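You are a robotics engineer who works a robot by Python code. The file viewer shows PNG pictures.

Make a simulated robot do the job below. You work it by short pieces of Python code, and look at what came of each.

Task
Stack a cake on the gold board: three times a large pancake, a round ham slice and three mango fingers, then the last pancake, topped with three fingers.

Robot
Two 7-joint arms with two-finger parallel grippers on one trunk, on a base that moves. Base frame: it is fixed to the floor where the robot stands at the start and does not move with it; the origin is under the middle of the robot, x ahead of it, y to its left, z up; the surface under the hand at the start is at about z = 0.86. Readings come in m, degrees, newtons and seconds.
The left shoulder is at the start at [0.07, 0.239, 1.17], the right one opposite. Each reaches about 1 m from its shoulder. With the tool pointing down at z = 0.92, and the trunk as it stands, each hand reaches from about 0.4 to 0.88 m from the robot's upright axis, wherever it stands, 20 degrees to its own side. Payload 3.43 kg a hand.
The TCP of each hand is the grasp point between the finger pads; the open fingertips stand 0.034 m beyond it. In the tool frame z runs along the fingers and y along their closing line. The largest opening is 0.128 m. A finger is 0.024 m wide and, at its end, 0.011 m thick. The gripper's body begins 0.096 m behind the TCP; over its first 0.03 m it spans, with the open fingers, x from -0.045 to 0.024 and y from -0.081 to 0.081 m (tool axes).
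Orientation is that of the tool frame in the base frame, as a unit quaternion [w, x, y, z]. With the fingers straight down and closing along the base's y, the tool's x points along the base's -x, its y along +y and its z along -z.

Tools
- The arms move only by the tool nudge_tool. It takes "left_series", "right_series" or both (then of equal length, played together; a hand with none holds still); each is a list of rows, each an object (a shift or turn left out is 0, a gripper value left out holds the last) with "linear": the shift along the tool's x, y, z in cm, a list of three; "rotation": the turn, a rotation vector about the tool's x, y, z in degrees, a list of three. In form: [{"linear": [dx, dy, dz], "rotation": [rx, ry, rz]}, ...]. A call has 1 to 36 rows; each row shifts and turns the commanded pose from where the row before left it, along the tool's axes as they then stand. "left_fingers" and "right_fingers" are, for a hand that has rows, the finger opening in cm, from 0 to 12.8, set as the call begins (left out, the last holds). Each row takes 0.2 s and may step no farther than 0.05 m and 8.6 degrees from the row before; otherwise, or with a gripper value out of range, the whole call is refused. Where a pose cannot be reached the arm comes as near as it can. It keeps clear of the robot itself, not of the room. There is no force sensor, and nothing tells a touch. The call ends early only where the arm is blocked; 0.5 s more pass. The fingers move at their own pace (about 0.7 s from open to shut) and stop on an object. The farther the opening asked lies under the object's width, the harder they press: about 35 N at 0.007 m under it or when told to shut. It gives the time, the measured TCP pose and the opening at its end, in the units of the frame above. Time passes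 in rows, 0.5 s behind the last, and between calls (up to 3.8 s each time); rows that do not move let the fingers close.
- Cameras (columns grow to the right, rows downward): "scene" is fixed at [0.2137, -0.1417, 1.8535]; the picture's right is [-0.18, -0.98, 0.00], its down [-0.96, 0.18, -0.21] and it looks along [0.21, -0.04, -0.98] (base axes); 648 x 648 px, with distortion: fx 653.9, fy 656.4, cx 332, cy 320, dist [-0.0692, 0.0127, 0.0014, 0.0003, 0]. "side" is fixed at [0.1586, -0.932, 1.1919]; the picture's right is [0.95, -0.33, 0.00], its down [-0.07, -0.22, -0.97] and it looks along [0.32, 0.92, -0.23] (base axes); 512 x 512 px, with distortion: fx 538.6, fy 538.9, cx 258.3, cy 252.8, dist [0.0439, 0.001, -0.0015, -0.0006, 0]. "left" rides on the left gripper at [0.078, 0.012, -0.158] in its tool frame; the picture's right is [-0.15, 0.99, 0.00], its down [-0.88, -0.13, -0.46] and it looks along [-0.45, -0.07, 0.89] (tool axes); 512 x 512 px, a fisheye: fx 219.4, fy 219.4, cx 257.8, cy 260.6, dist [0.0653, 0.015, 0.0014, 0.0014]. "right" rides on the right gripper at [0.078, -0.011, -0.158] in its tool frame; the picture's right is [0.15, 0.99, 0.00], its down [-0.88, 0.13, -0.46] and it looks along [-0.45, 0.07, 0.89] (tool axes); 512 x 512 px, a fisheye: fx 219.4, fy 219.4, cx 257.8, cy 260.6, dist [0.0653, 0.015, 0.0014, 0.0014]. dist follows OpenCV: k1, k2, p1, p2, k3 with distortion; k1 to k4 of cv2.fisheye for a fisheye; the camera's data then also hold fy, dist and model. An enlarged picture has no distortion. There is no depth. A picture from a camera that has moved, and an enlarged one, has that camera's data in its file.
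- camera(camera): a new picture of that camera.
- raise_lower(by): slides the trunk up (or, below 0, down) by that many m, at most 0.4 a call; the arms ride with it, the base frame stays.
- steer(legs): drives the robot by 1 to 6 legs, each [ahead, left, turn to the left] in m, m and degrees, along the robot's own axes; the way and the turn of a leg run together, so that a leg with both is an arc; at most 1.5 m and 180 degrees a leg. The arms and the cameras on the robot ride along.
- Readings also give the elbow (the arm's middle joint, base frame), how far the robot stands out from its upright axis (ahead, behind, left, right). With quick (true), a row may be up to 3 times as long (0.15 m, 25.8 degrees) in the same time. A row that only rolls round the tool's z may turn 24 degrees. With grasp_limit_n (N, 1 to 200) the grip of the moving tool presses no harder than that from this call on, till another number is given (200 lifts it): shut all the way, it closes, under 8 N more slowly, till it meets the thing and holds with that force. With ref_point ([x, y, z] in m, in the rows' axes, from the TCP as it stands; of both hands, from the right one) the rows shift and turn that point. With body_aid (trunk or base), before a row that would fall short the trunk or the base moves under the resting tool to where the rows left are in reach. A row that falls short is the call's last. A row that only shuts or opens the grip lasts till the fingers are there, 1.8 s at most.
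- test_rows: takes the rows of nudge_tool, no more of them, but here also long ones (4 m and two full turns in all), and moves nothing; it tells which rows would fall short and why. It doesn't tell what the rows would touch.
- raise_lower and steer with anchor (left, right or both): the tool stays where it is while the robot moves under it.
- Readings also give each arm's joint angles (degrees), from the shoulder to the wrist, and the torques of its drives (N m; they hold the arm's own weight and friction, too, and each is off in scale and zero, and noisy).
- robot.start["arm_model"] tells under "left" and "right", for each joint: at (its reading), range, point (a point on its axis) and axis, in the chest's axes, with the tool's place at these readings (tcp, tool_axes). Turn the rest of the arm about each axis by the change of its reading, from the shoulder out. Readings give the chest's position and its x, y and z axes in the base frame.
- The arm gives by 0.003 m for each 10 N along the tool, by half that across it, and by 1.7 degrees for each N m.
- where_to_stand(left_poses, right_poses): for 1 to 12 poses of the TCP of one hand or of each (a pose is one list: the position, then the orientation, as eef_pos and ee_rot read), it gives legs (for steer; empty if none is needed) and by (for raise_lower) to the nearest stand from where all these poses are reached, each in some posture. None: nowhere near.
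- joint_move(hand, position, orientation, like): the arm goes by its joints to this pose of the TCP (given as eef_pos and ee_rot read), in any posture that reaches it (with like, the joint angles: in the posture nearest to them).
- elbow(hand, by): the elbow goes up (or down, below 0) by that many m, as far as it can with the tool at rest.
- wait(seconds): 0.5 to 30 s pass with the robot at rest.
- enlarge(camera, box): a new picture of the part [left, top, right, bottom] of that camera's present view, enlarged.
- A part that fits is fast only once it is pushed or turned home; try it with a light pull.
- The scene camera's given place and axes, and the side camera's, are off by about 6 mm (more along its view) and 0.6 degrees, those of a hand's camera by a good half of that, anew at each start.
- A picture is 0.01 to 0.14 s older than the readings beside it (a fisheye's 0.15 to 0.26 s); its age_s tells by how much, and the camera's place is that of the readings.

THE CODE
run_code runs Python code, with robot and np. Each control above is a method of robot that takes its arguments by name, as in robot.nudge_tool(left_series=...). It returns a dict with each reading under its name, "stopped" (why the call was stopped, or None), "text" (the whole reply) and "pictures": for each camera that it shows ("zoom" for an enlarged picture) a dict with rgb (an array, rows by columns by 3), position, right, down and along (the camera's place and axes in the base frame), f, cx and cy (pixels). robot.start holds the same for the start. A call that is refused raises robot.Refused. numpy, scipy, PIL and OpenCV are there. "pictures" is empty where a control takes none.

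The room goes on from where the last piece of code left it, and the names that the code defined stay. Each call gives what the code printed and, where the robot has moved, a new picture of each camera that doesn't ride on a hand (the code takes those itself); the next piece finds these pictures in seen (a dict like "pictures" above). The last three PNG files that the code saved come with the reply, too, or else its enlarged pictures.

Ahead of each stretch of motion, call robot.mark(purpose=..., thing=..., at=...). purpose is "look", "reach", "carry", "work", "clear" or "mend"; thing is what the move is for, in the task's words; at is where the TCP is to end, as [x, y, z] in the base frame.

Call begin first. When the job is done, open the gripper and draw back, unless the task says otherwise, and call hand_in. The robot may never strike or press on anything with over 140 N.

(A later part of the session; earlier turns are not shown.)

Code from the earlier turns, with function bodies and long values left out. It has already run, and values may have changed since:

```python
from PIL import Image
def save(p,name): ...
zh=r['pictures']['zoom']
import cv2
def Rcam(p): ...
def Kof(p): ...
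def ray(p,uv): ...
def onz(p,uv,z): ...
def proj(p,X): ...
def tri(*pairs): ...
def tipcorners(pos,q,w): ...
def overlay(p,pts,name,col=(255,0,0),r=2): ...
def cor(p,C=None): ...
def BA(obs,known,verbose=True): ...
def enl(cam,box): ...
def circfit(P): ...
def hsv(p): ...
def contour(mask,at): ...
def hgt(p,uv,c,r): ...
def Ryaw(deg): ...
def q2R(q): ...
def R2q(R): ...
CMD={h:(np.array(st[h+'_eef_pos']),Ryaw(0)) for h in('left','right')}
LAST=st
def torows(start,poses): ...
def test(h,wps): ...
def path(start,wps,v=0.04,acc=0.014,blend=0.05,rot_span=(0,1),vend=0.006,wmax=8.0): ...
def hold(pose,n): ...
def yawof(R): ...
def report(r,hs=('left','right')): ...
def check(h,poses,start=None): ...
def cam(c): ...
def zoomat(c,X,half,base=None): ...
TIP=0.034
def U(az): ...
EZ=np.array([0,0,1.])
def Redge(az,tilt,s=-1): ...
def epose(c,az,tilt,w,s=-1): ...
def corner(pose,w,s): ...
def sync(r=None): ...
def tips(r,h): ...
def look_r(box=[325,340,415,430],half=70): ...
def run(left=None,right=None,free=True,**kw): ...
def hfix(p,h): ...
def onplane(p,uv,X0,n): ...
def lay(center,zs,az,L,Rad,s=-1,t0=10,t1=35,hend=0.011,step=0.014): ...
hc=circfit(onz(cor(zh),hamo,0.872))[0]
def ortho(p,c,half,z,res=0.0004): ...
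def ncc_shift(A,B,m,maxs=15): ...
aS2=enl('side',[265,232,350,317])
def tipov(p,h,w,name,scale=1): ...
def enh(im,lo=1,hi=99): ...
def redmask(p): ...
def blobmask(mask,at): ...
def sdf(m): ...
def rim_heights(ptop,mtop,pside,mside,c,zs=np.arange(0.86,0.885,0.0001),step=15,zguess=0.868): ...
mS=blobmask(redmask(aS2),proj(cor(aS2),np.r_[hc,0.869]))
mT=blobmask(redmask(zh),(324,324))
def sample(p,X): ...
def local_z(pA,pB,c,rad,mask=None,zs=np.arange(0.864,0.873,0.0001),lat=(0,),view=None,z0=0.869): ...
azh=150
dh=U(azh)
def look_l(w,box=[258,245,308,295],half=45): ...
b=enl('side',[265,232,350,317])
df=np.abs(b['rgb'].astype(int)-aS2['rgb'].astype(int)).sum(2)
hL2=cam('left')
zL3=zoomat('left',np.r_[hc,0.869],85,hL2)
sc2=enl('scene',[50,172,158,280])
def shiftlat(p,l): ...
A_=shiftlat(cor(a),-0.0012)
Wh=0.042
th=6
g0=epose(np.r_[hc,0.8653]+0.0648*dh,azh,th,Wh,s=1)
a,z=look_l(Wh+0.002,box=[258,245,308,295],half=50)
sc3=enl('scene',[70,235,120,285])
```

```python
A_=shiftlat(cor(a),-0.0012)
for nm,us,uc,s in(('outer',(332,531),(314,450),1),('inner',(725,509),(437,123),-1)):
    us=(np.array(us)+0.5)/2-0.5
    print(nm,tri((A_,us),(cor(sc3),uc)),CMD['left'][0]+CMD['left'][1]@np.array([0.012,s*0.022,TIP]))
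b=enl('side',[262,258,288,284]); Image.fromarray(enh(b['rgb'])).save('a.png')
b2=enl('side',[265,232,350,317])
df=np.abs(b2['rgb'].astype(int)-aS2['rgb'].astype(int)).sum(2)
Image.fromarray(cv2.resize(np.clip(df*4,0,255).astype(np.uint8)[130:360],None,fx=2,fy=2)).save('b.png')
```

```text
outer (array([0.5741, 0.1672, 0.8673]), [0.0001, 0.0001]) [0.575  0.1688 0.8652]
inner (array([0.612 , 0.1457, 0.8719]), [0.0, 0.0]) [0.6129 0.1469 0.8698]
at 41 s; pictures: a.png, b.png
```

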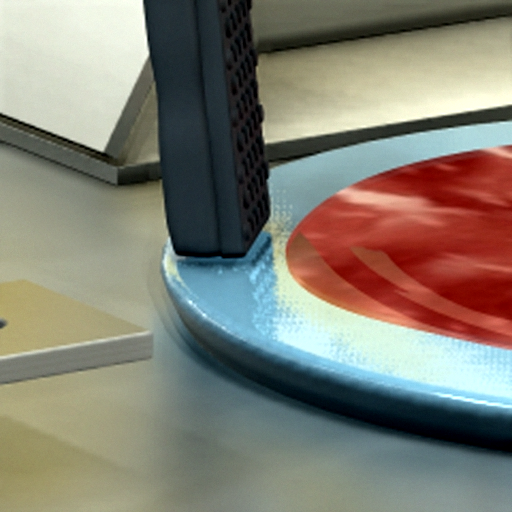

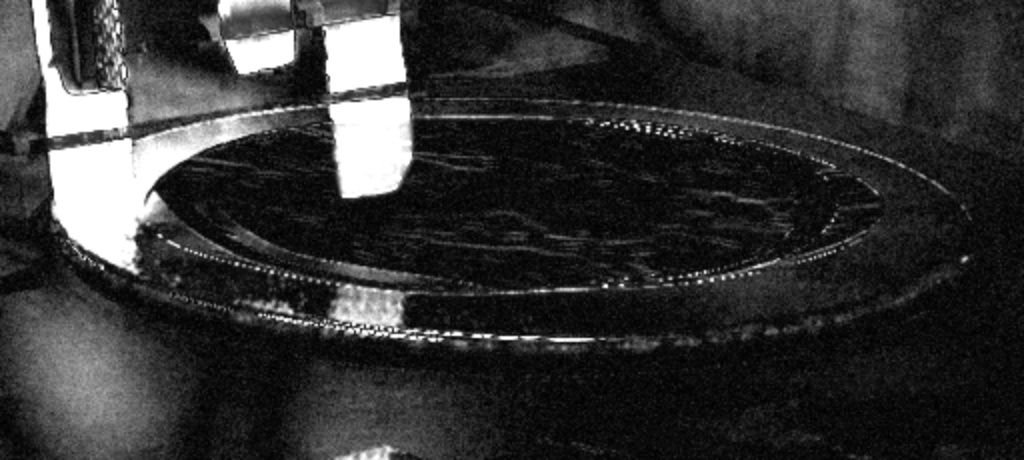

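```python
Wh=0.046; th=4
seq=[(0.0652,0.8664),(0.062,0.8665),(0.059,0.8665),(0.0565,0.8665),(0.056,0.8665)]
Q=[epose(np.r_[hc,z_]+rr*dh,azh,th,Wh,s=1) for rr,z_ in seq]
robot.mark(purpose='work',thing='round ham slice',at=list(Q[-1][0]))
r=run(left=Q,lf=Wh*100,free=False)
a,z=look_l(Wh+0.002,box=[258,245,308,295],half=50)
sc3=enl('scene',[70,232,120,282]); tipov(cor(sc3),'left',Wh+0.002,'c.png')
```

```text
left pos [0.6064, 0.1656, 0.9034] err mm [-0.9  1.6  1.4] rot err [0.2  0.17 0.  ] yaw 60.0 grip 0.0459 q [88.9, 37.2, -92.7, 104.8, -94.2, 83.8, -52.1] tq [21.77, -2.12, 6.92, -1.7, -0.38, -0.78, 0.05]
t 42.4 stopped None chest [0.0042, -0.0007, 1.1686]
at 42 s; pictures: scene, side, a.png, b.png, c.png
```

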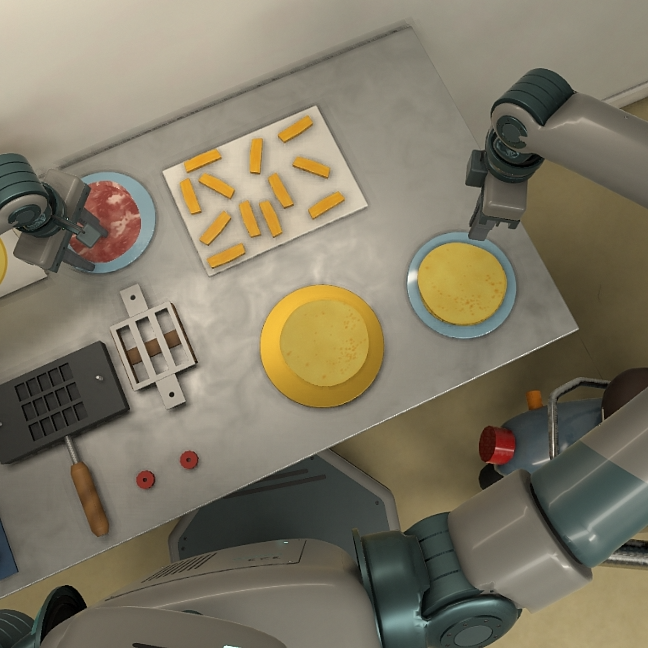

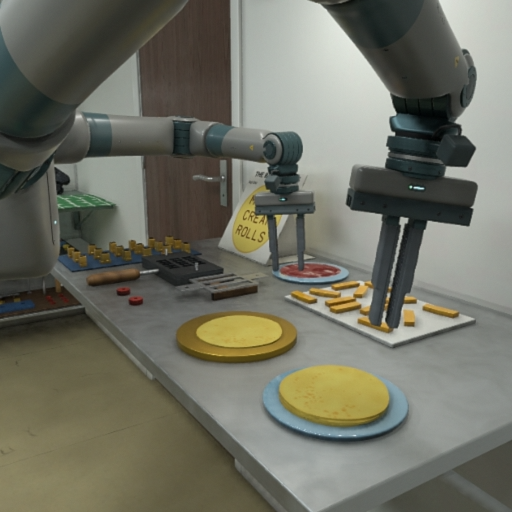

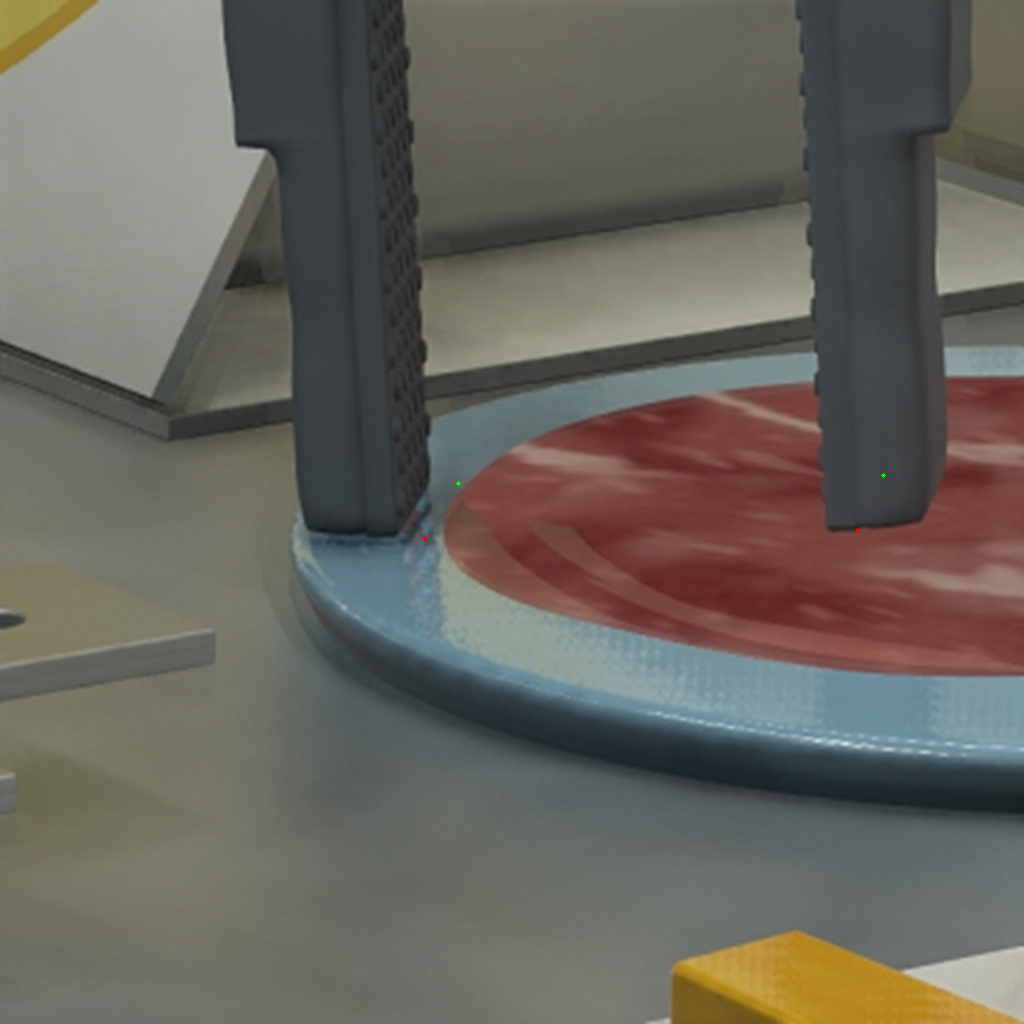

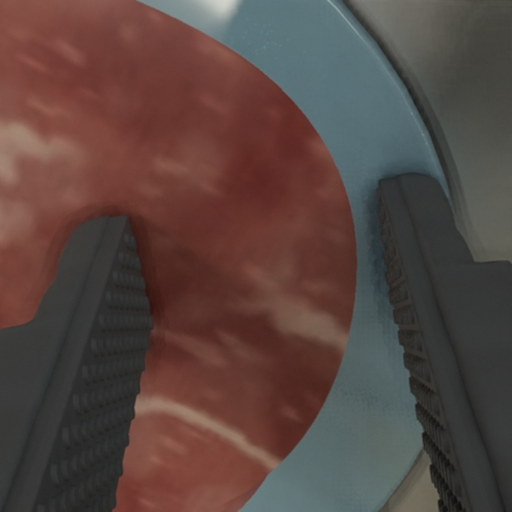

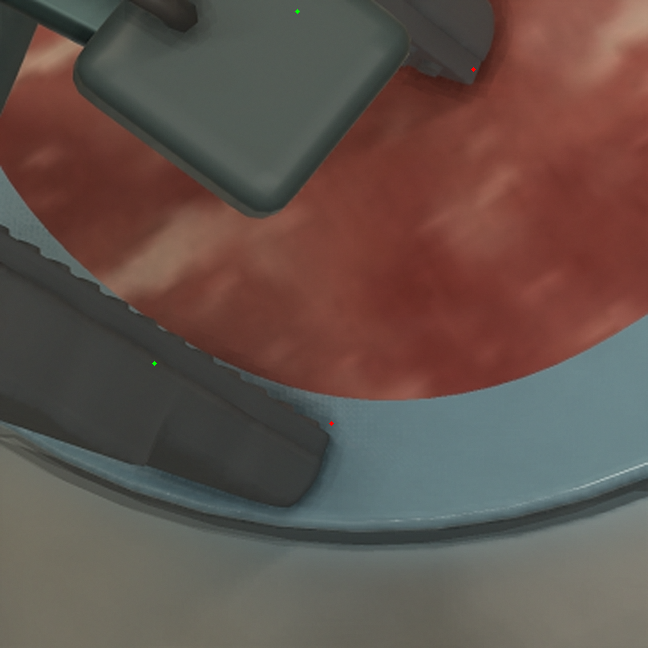

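```python
sc4=enl('scene',[50,165,165,280])
sh=ncc_shift(ortho(cor(zh),hc,0.09,0.8693),ortho(cor(sc4),hc,0.09,0.8693),(100,260,270,340),30); print(sh)
hc0=hc.copy(); hc=hc0-0.0004*np.array([sh[0],sh[1]]); print(hc0,hc)
A_=shiftlat(cor(a),-0.0012)
for nm,us,uc,s in(('outer',(397,535),(329,433),1),('inner',(828,529),(472,83),-1)):
    us=(np.array(us)+0.5)/2-0.5
    print(nm,tri((A_,us),(cor(sc3),uc)),CMD['left'][0]+CMD['left'][1]@np.array([0.012,s*0.024,TIP]))
out=rim_heights(cor(zh),mT,shiftlat(cor(aS2),-0.0012),mS,hc0,step=10)
print([(o[0],o[1],o[2]) for o in out])
Image.fromarray(np.hstack([ortho(cor(zh),hc0,0.1,0.8693),ortho(cor(sc4),hc,0.1,0.8693)])).save('a.png')
```

```text
(np.int64(-13), np.int64(7), 0.984)
[0.638  0.1463] [0.6432 0.1435]
outer (array([0.581 , 0.1647, 0.8669]), [0.0002, 0.0002]) [0.5827 0.1644 0.8664]
inner (array([0.6222, 0.1407, 0.87  ]), [0.0001, 0.0001]) [0.6241 0.1405 0.8698]
[(-180, 60.3, 0.8659), (-170, 59.4, 0.8662), (-160, 58.0, 0.8665), (-150, 57.8, 0.8671), (-140, 58.2, 0.8673), (-130, 58.8, 0.8673), (-120, 59.3, 0.8675), (-110, 59.8, 0.868), (-100, 59.8, 0.8682), (-90, 59.9, 0.8682), (-80, 60.2, 0.8674), (-70, 61.0, 0.8665), (-60, 62.4, 0.8661), (-50, 64.9, 0.8659), (-40, 68.8, 0.8657), (-30, 73.1, 0.8658), (-20, 76.4, 0.8708), (-10, 78.4, 0.866), (0, 78.8, 0.8664), (10, 79.0, 0.8662), (20, 61.1, 0.873), (30, 60.9, 0.8717), (40, 76.9, 0.8663), (50, 74.6, 0.8666), (60, 72.1, 0.8663), (70, 69.5, 0.8666), (80, 66.7, 0.8673), (90, 63.6, 0.868), (100, 61.0, 0.8686), (110, 60.3, 0.8691), (120, 60.1, 0.8691), (130, 59.6, 0.869), (140, 59.8, 0.8684), (150, 60.3, 0.8683), (160, 60.9, 0.8686), (170, 60.9, 0.8724)]
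at 42 s; pictures: a.png
```

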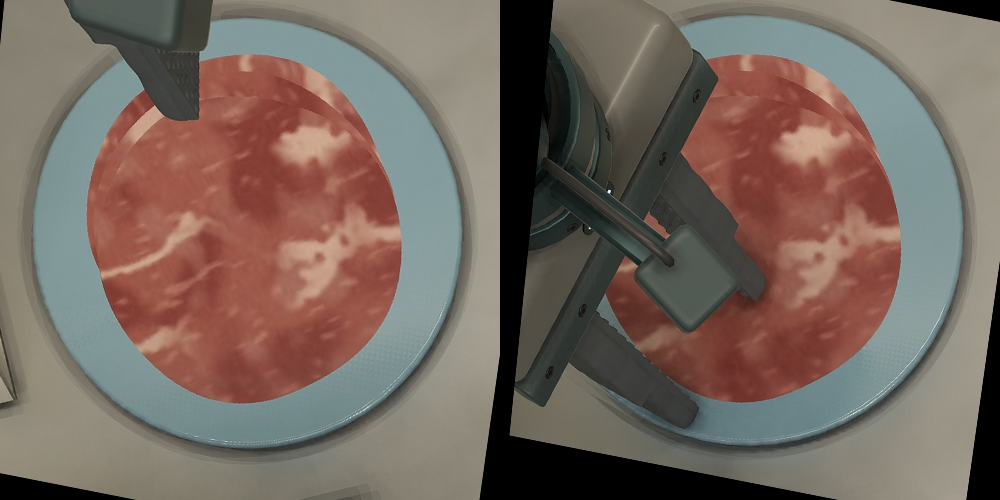

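```python
azh=132; dh=U(azh); Wh=0.036; th=5.5
p,R=CMD['left']
Q=[(p+0.003*EZ,R)]
for a_,rr,z_ in((147,0.0645,0.8698),(142,0.066,0.8694),(137,0.067,0.8686),(132,0.067,0.8680),(132,0.0650,0.8681),(132,0.0635,0.8682)):
    Q.append(epose(np.r_[hc,z_]+rr*U(a_),a_,th,Wh,s=1))
robot.mark(purpose='mend',thing='round ham slice',at=list(Q[-1][0]))
r=run(left=Q[:1],free=False,quiet=True)
r=run(left=Q[1:],lf=Wh*100,free=False)
a,z=look_l(Wh+0.002,box=[264,243,314,293],half=50)
sc3=enl('scene',[55,222,105,272]); tipov(cor(sc3),'left',Wh+0.002,'c.png')
```

```text
left pos [0.6081, 0.181, 0.9048] err mm [-2.4  1.2  1. ] rot err [ 0.04  0.16 -0.02] yaw 42.0 grip 0.0361 q [88.4, 40.0, -92.0, 105.1, -93.8, 82.1, -72.7] tq [22.96, -1.0, 7.51, -0.51, -0.23, -0.47, -0.07]
t 44.7 stopped None chest [0.0043, -0.0007, 1.1686]
at 45 s; pictures: scene, side, a.png, b.png, c.png
```

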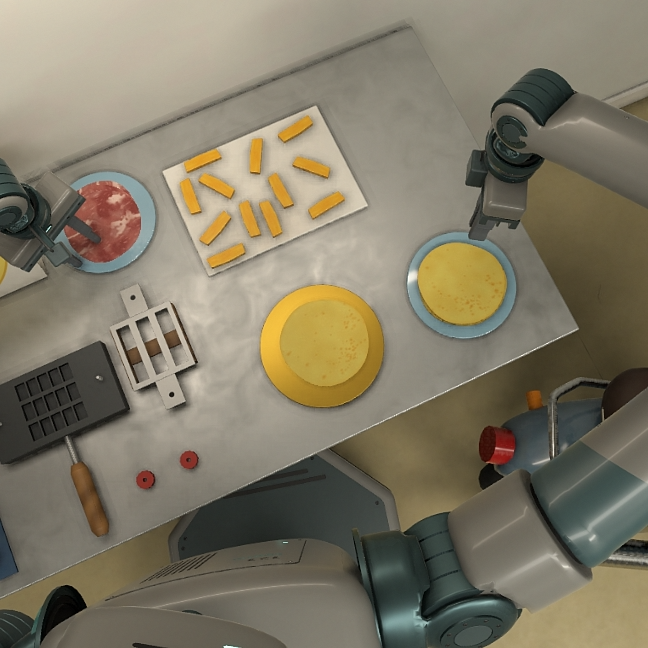

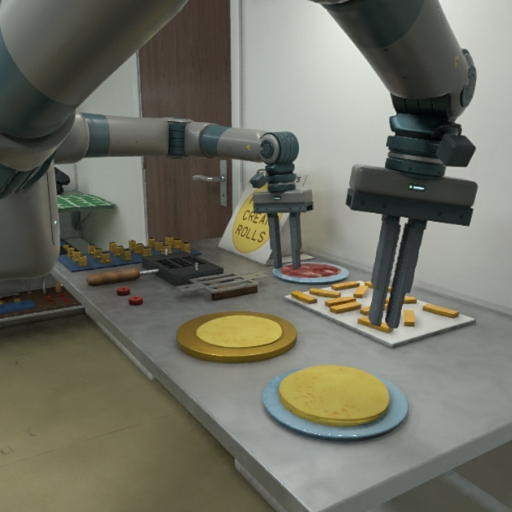

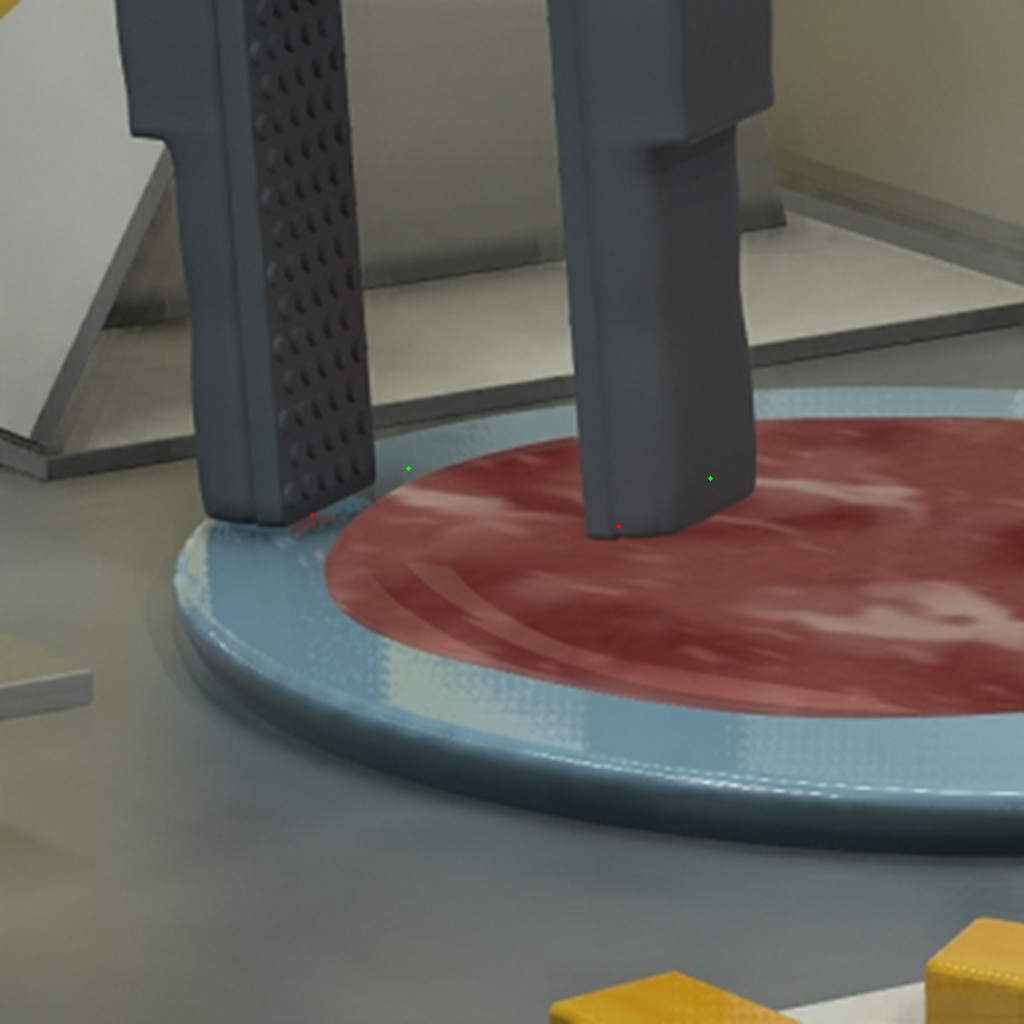

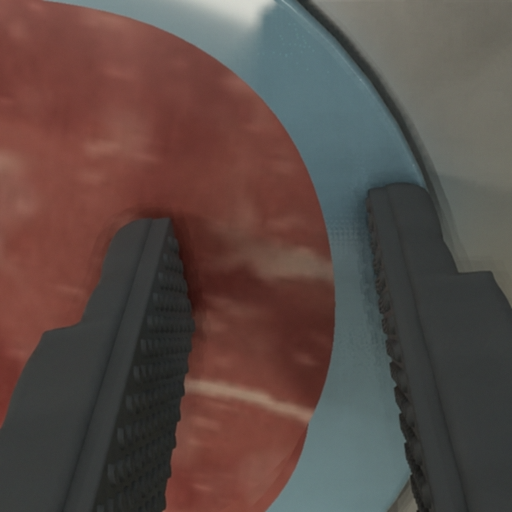

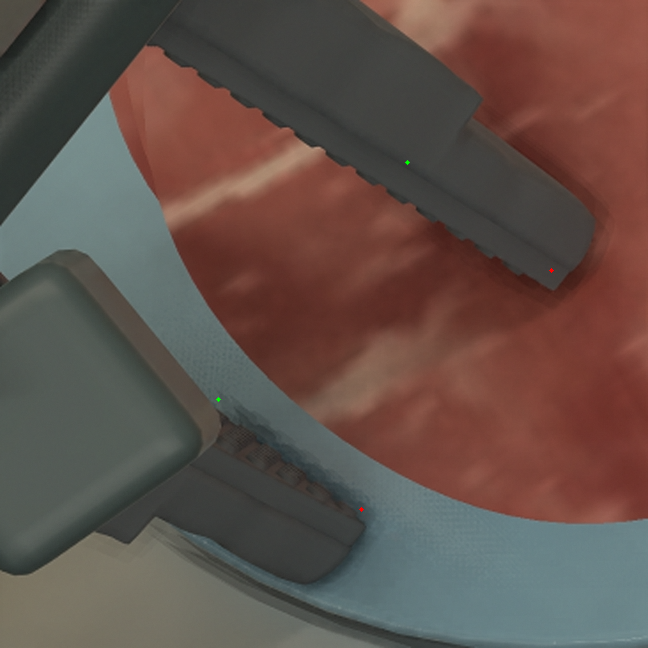

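```python
def tri_tip(a,us,sc,uc,w,s,h='left'):
    X=tri((shiftlat(cor(a),-0.0012),(np.array(us)+0.5)/2-0.5),(cor(sc),uc)); Y=CMD[h][0]+CMD[h][1]@np.array([0.012,s*w/2,TIP]); print(X,'cmd',Y,'diff mm',((X[0]-Y)*1000).round(1)); return X[0]
X=tri_tip(a,(287,526),sc3,(366,521),Wh+0.002,1); tri_tip(a,(585,539),sc3,(555,291),Wh+0.002,-1)
print('r',(X[:2]-hc)@dh[:2])
print(ncc_shift(ortho(cor(sc4),hc,0.09,0.8693),ortho(cor(enl('scene',[50,165,165,280])),hc,0.09,0.8693),(100,260,270,340),30))
```

```text
(array([0.5896, 0.1834, 0.8671]), [0.0002, 0.0002]) cmd [0.5912 0.1834 0.8681] diff mm [-1.5 -0.  -1. ]
(array([0.6141, 0.1555, 0.8705]), [0.0001, 0.0001]) cmd [0.6165 0.1553 0.8717] diff mm [-2.4  0.2 -1.3]
r 0.06550265734256819
(np.int64(-1), np.int64(1), 0.998)
at 45 s; pictures: 174_zoom.png
```

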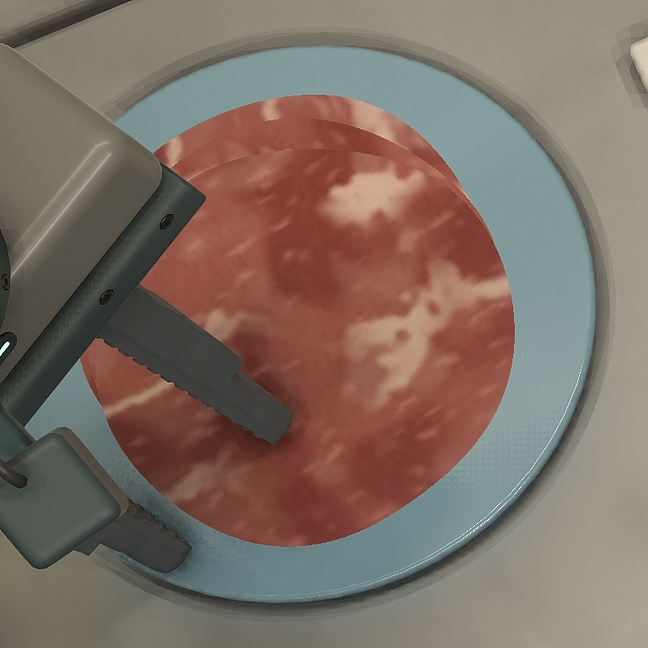

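```python
Q=[epose(np.r_[hc,z_]+rr*dh,azh,th,Wh,s=1) for rr,z_ in((0.0635,0.8690),(0.062,0.8690),(0.0595,0.8690),(0.0575,0.8690),(0.057,0.8690))]
robot.mark(purpose='work',thing='round ham slice',at=list(Q[-1][0]))
r=run(left=Q,free=False)
a,z=look_l(Wh+0.002,box=[264,243,314,293],half=50)
sc3=enl('scene',[55,222,105,272]); tipov(cor(sc3),'left',Wh+0.002,'c.png')
```

```text
left pos [0.6137, 0.1744, 0.9056] err mm [-1.2 -0.6  1. ] rot err [0.03 0.16 0.02] yaw 42.0 grip 0.0356 q [88.4, 39.1, -91.8, 104.2, -93.7, 82.1, -72.7] tq [23.8, -1.64, 6.81, -1.46, -0.13, -0.18, 0.1]
t 46.1 stopped None chest [0.0042, -0.0003, 1.1694]
at 46 s; pictures: scene, side, a.png, b.png, c.png
```

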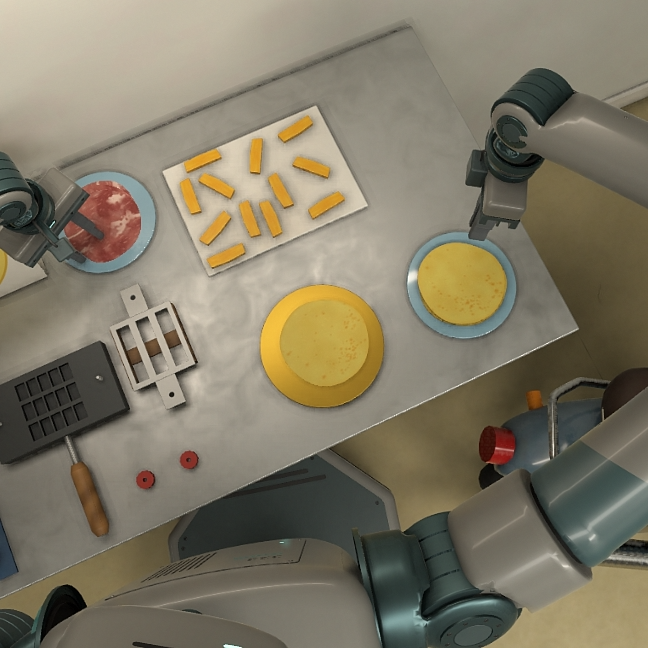

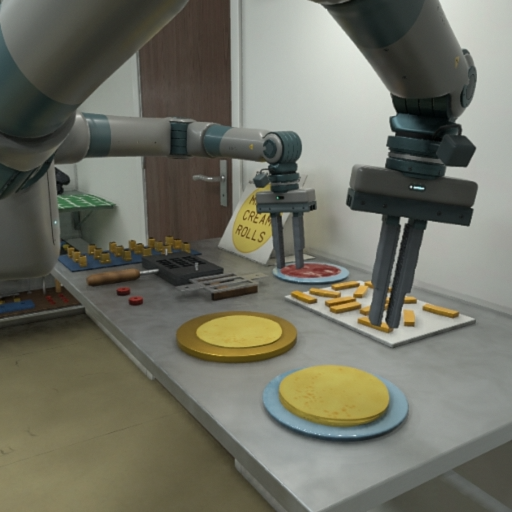

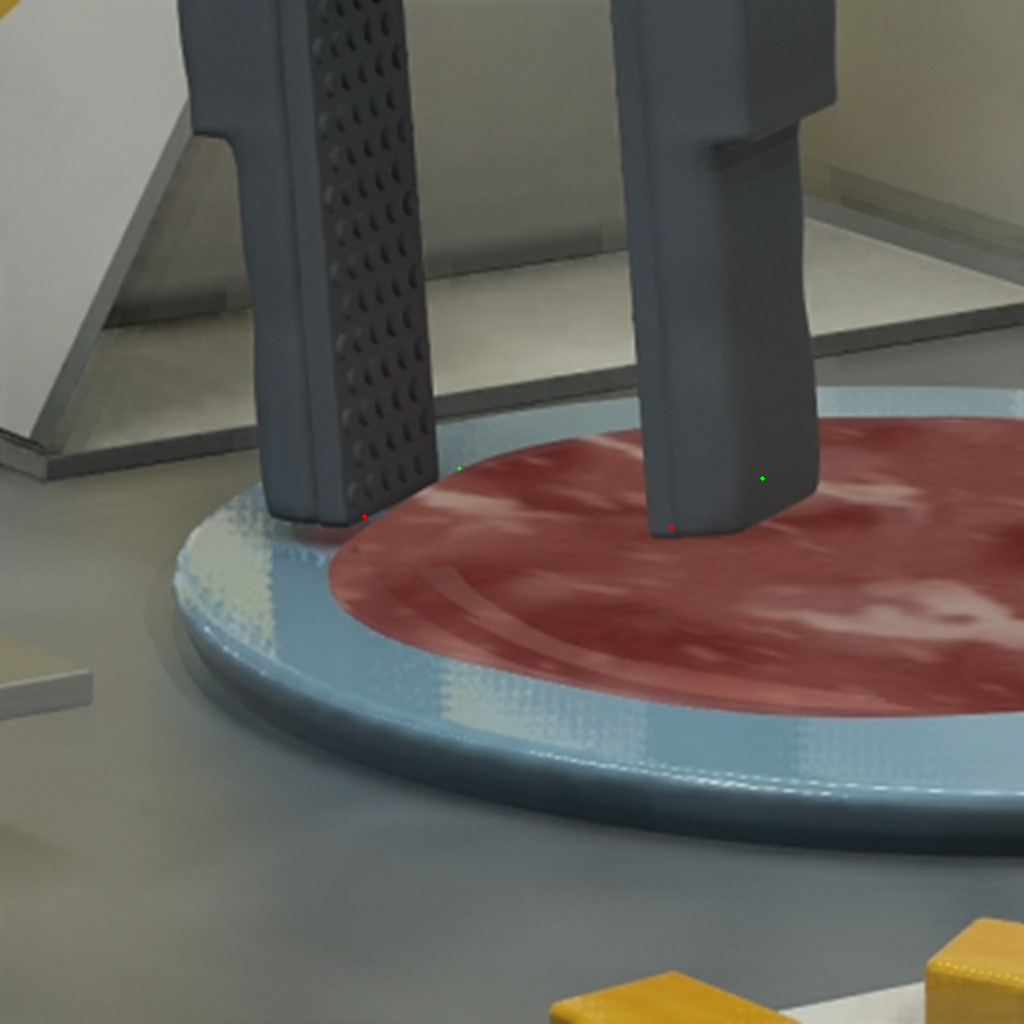

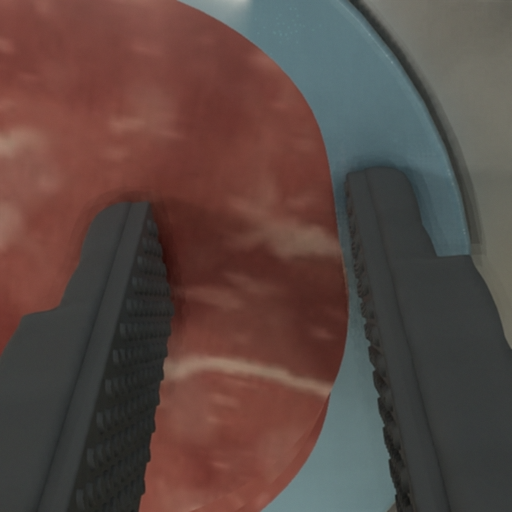

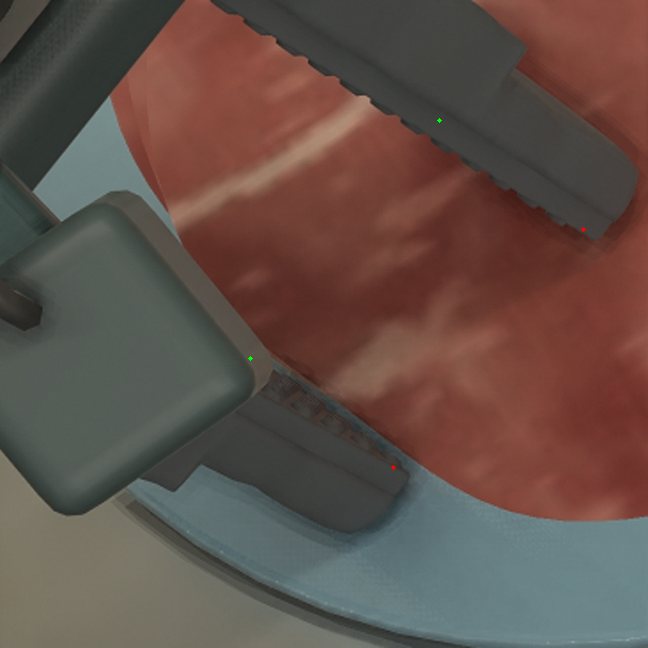

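```python
X=tri_tip(a,(349,526),sc3,(409,477),Wh+0.002,1)
Q=[epose(np.r_[hc,0.8690+dz]+rr*dh,azh,th,Wh,s=1) for rr,dz in((0.0555,0.0005),(0.053,0.0015),(0.050,0.0029),(0.047,0.0043),(0.046,0.0048))]
robot.mark(purpose='work',thing='round ham slice',at=list(Q[-1][0]))
r=run(left=Q,free=False)
a,z=look_l(Wh+0.002,box=[264,243,314,293],half=50)
sc3=enl('scene',[55,215,105,265]); tipov(cor(sc3),'left',Wh+0.002,'c.png')
```

```text
(array([0.5943, 0.177 , 0.8682]), [0.0001, 0.0001]) cmd [0.5955 0.1786 0.8689] diff mm [-1.2 -1.6 -0.7]
left pos [0.6205, 0.1679, 0.9097] err mm [-1.8  1.1  0.3] rot err [0.03 0.16 0.02] yaw 42.0 grip 0.0356 q [88.8, 37.8, -91.6, 102.6, -93.3, 82.5, -73.0] tq [23.51, -2.12, 8.02, -1.24, 0.05, -0.08, -0.07]
t 47.3 stopped None chest [0.0042, -0.0004, 1.1694]
at 47 s; pictures: scene, side, a.png, b.png, c.png
```

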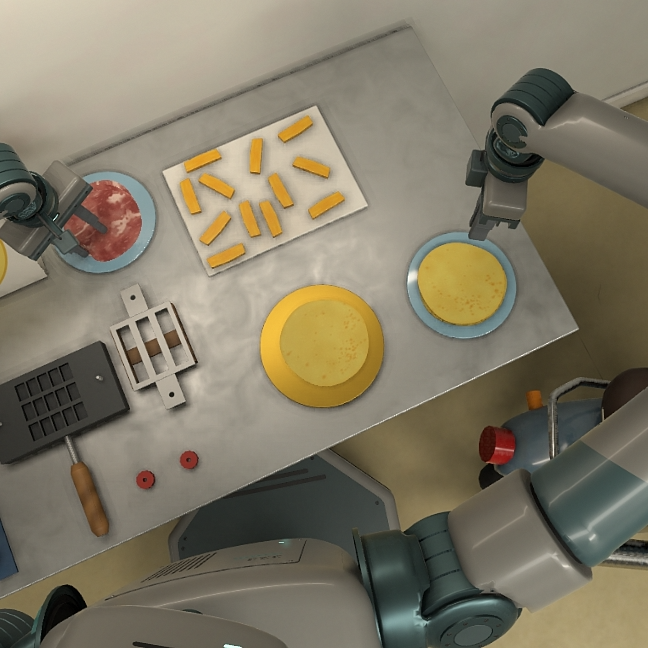

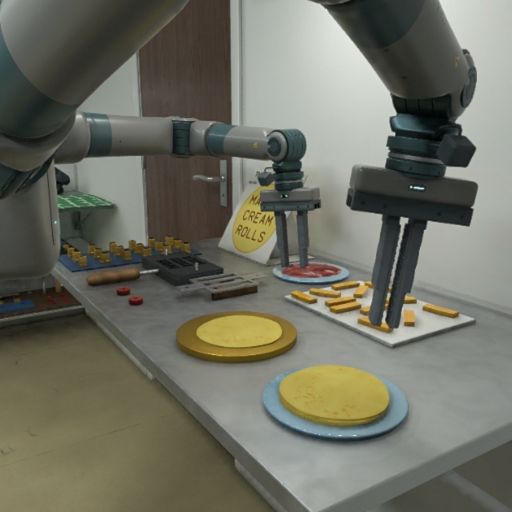

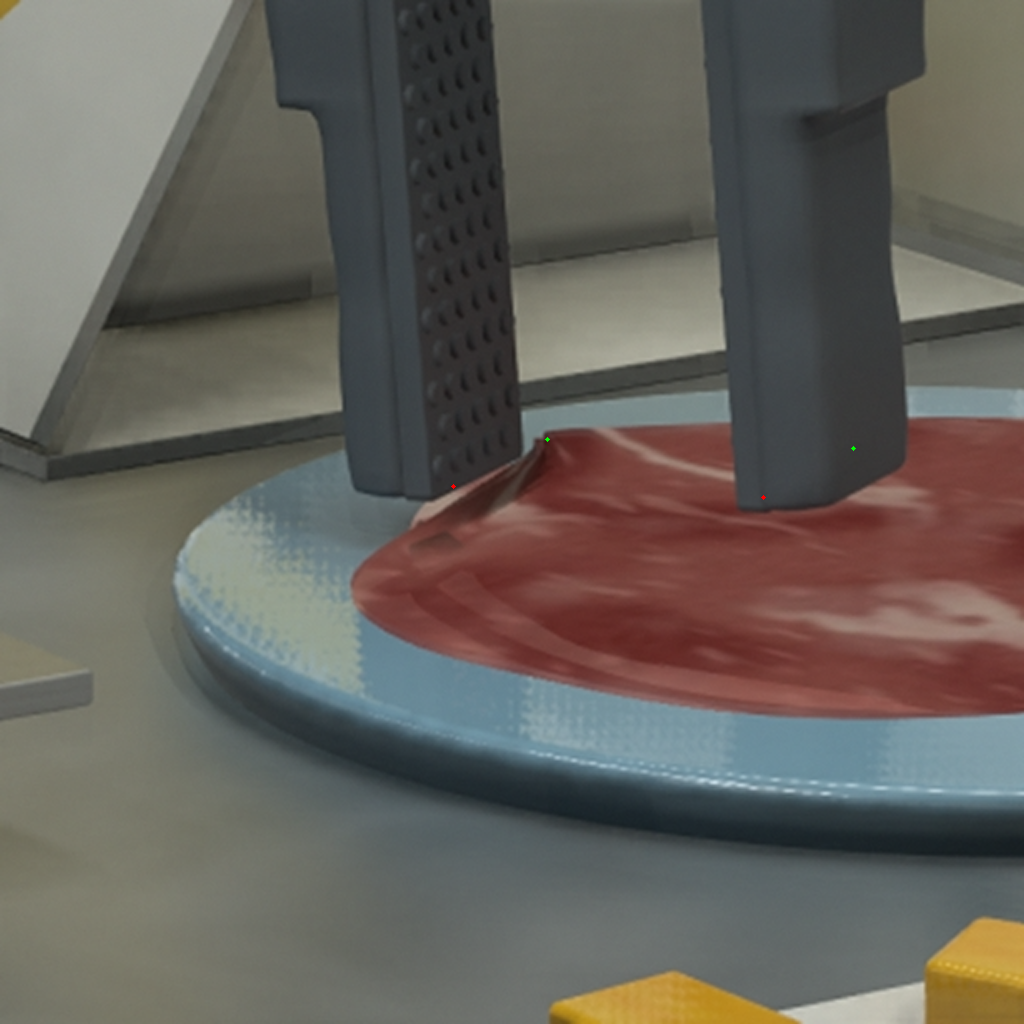

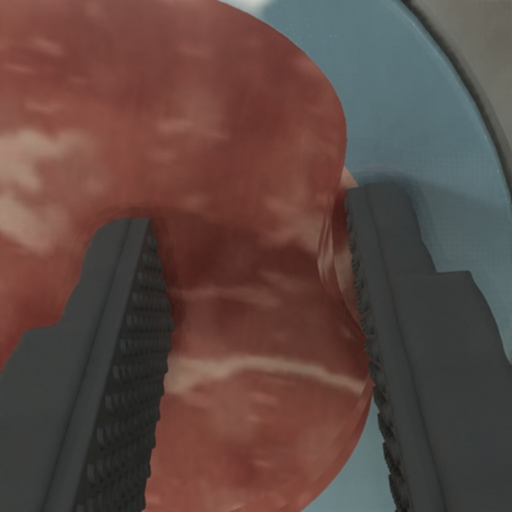

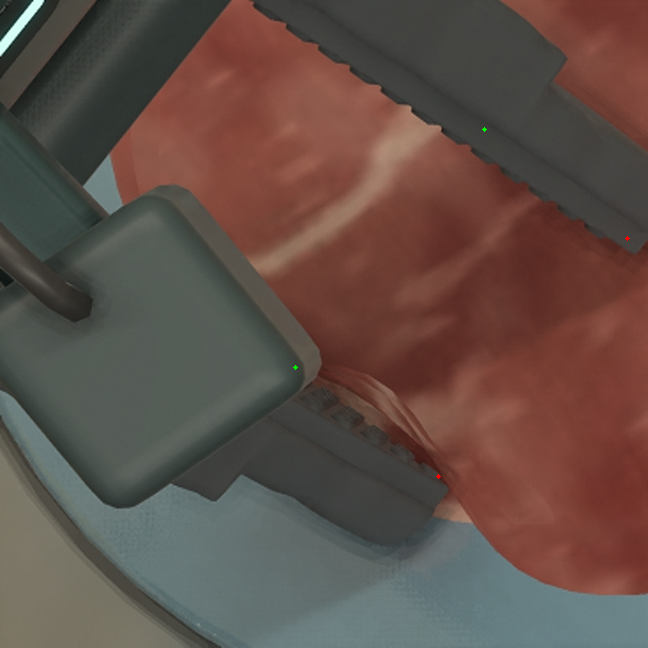

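```python
hh=cam('left'); cc_=corner(CMD['left'],Wh,1)-0.004*dh
z=zoomat('left',cc_,24,hh); Image.fromarray(cv2.resize(enh(z['rgb']),None,fx=1.6,fy=1.6)).save('a.png')
b=zoomat('side',cc_,14); Image.fromarray(cv2.resize(enh(b['rgb']),None,fx=1.6,fy=1.6)).save('b.png')
b=zoomat('scene',cc_,14); Image.fromarray(enh(b['rgb'])).save('c.png')
```

```text
at 47 s; pictures: a.png, b.png, c.png
```

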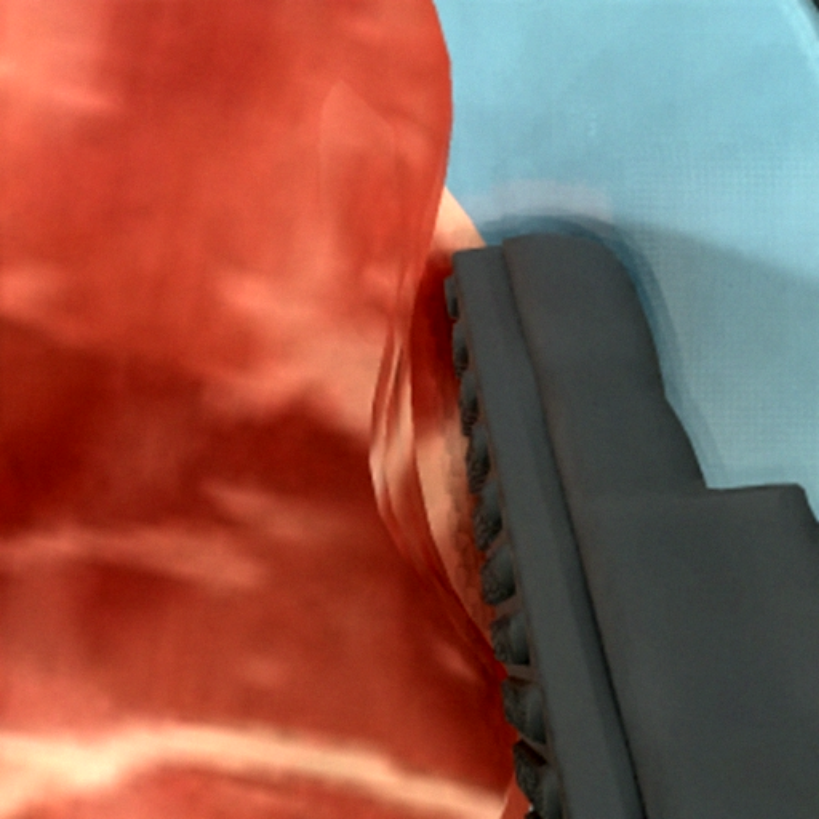

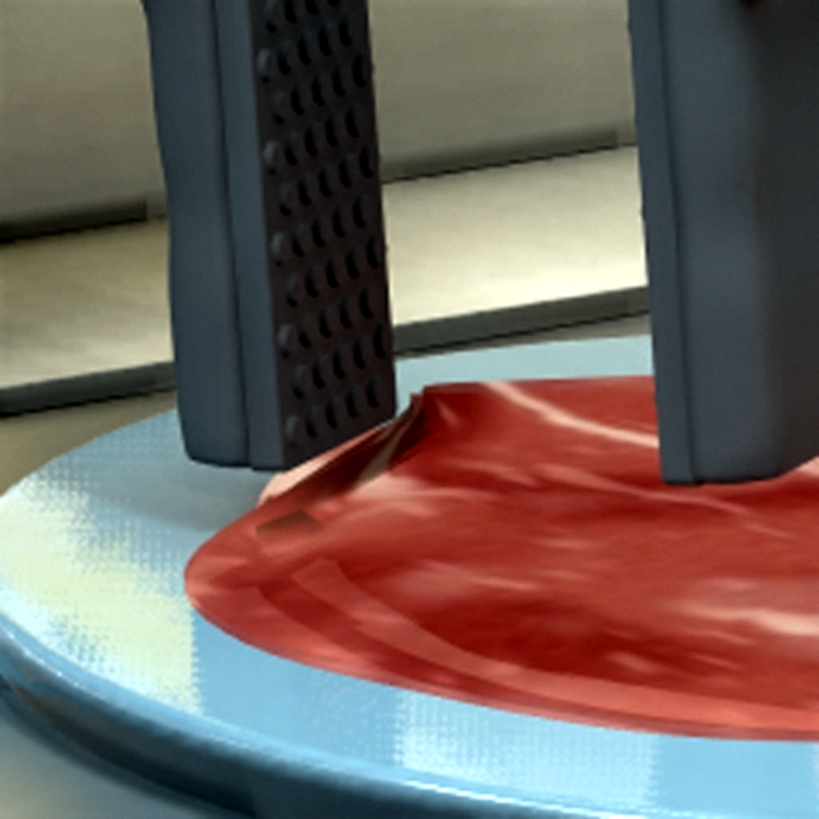

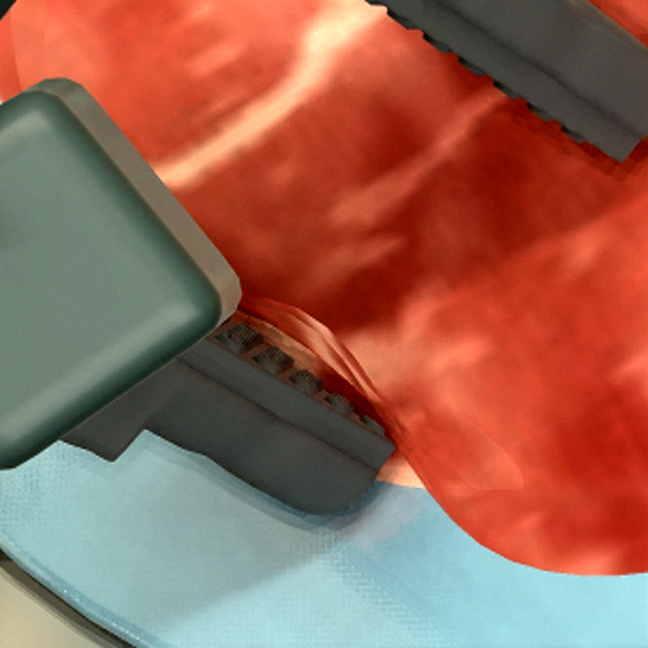

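```python
Wh=0.022
Q=[epose(np.r_[hc,0.8726]+0.039*dh,azh,th,Wh,s=1)]*2
robot.mark(purpose='work',thing='round ham slice',at=list(Q[-1][0]))
r=run(left=Q,free=False,lf=Wh*100,grasp_limit_n=3)
def look_lip(w,h='left',s=1):
    hh=cam(h); cc_=corner(CMD[h],w,s)-0.004*dh
    z=zoomat(h,cc_,32,hh); Image.fromarray(cv2.resize(enh(z['rgb']),None,fx=1.3,fy=1.3)).save('a.png')
    b=zoomat('side',cc_,18); Image.fromarray(cv2.resize(enh(b['rgb']),None,fx=1.3,fy=1.3)).save('b.png')
    b=zoomat('scene',cc_,22); Image.fromarray(enh(b['rgb'])).save('c.png')
look_lip(Wh)
```

```text
left pos [0.6223, 0.1669, 0.9086] err mm [0.  0.1 1.1] rot err [ 0.04  0.16 -0.02] yaw 42.0 grip 0.0228 q [88.6, 37.5, -91.6, 102.1, -93.3, 82.5, -73.2] tq [24.08, -0.74, 7.37, -1.56, 0.12, 0.0, -0.06]
t 48.3 stopped None chest [0.0042, -0.0003, 1.1694]
at 48 s; pictures: scene, side, a.png, b.png, c.png
```

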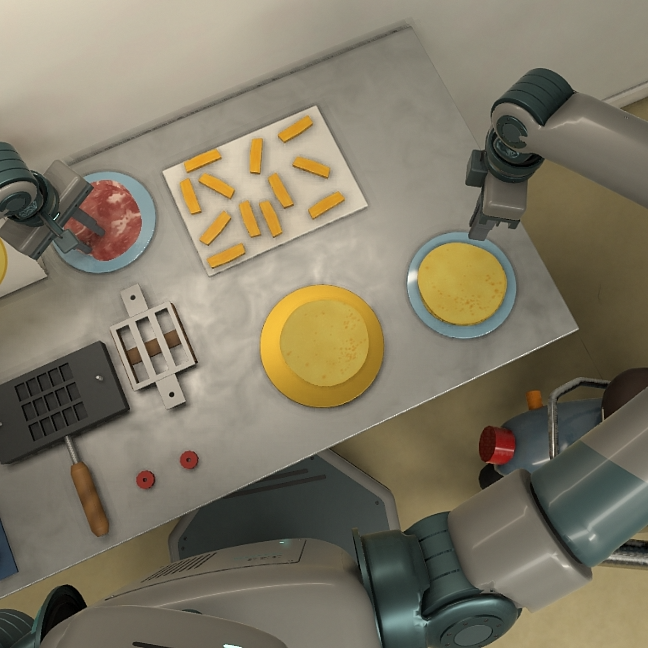

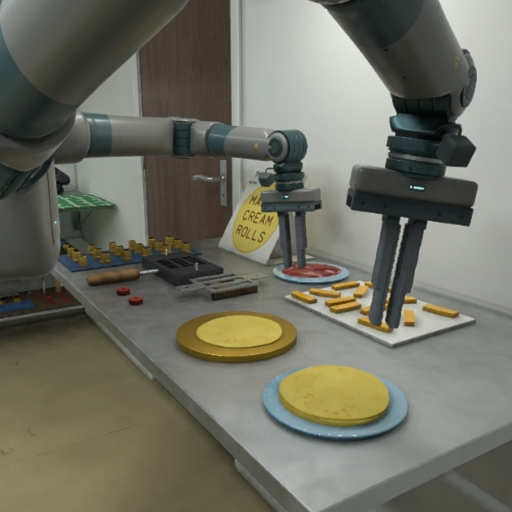

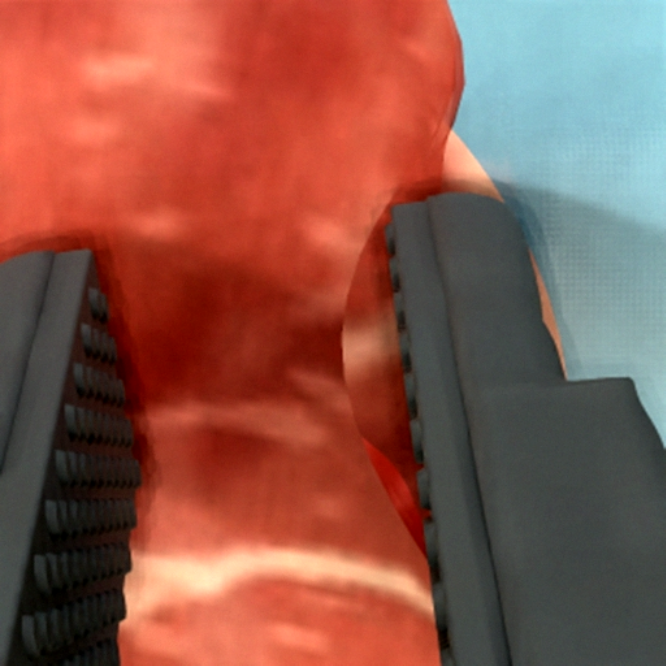

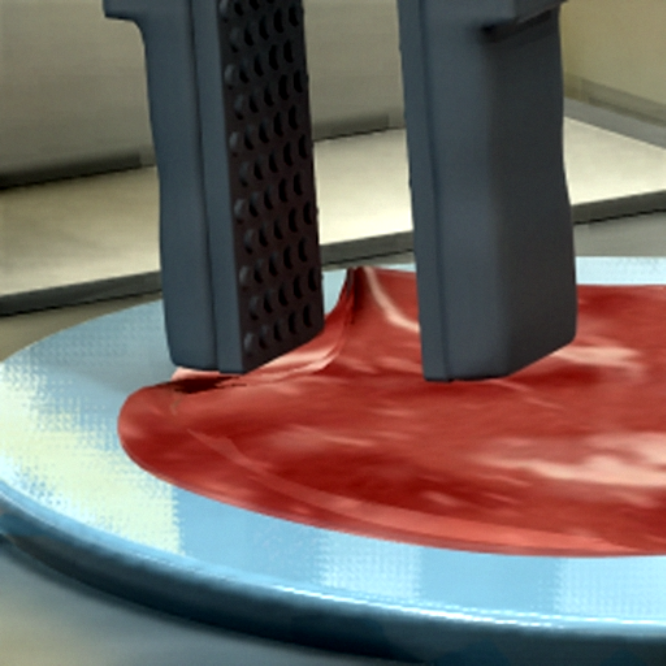

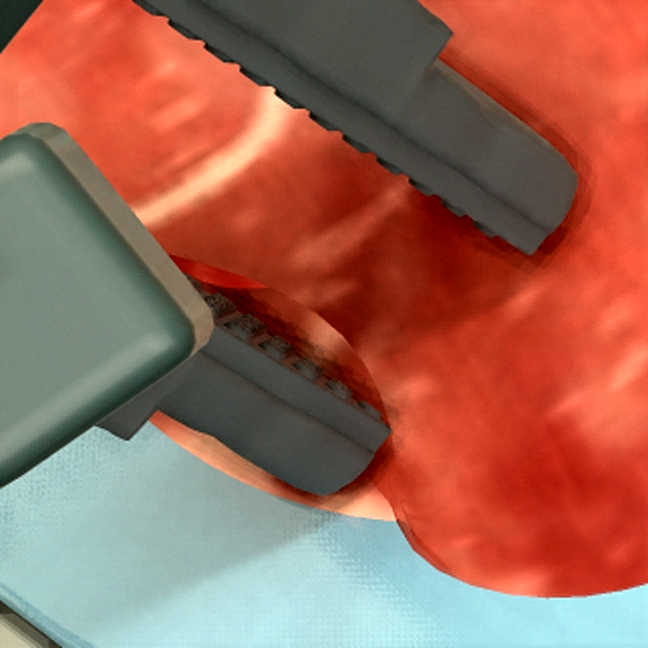

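```python
hh=cam('left'); cc_=corner(CMD['left'],Wh,1)-0.004*dh
z=zoomat('left',cc_,32,hh); b=zoomat('side',cc_,18)
zf=cor(hfix(z,'left')); bs=shiftlat(cor(b),-0.0012)
def intool(X,h='left'): return (CMD[h][1].T@(X-CMD[h][0])-[0,0,TIP])*1000
for nm,u1,u2 in(('padcorner',(393,205),(244,374)),('inner corner',(90,250),(423,381)),('streak end',(432,603),(364,272)),('rim mid',(365,440),(328,366))):
    X,e=tri((zf,np.array(u1)/1.3),(bs,np.array(u2)/1.3)); print(nm,X,e,intool(X).round(1))
z2=zoomat('left',cc_-0.015*CMD['left'][1][:,0],40,hh); Image.fromarray(cv2.resize(enh(z2['rgb']),None,fx=1.3,fy=1.3)).save('a.png')
b=enl('scene',[45,165,160,280]); save(b,'b.png')
```

```text
padcorner [0.6066 0.1658 0.8708] [0.0009, 0.0009] [12.3 13.3  1.5]
inner corner [0.6234 0.1458 0.8739] [0.0005, 0.0005] [ 13.2 -13.    1. ]
streak end [0.6343 0.1911 0.8757] [0.0003, 0.0003] [-25.2  13.   -3.3]
rim mid [0.6257 0.1782 0.8679] [0.0018, 0.0018] [-10.2  10.    4.8]
at 48 s; pictures: a.png, b.png
```

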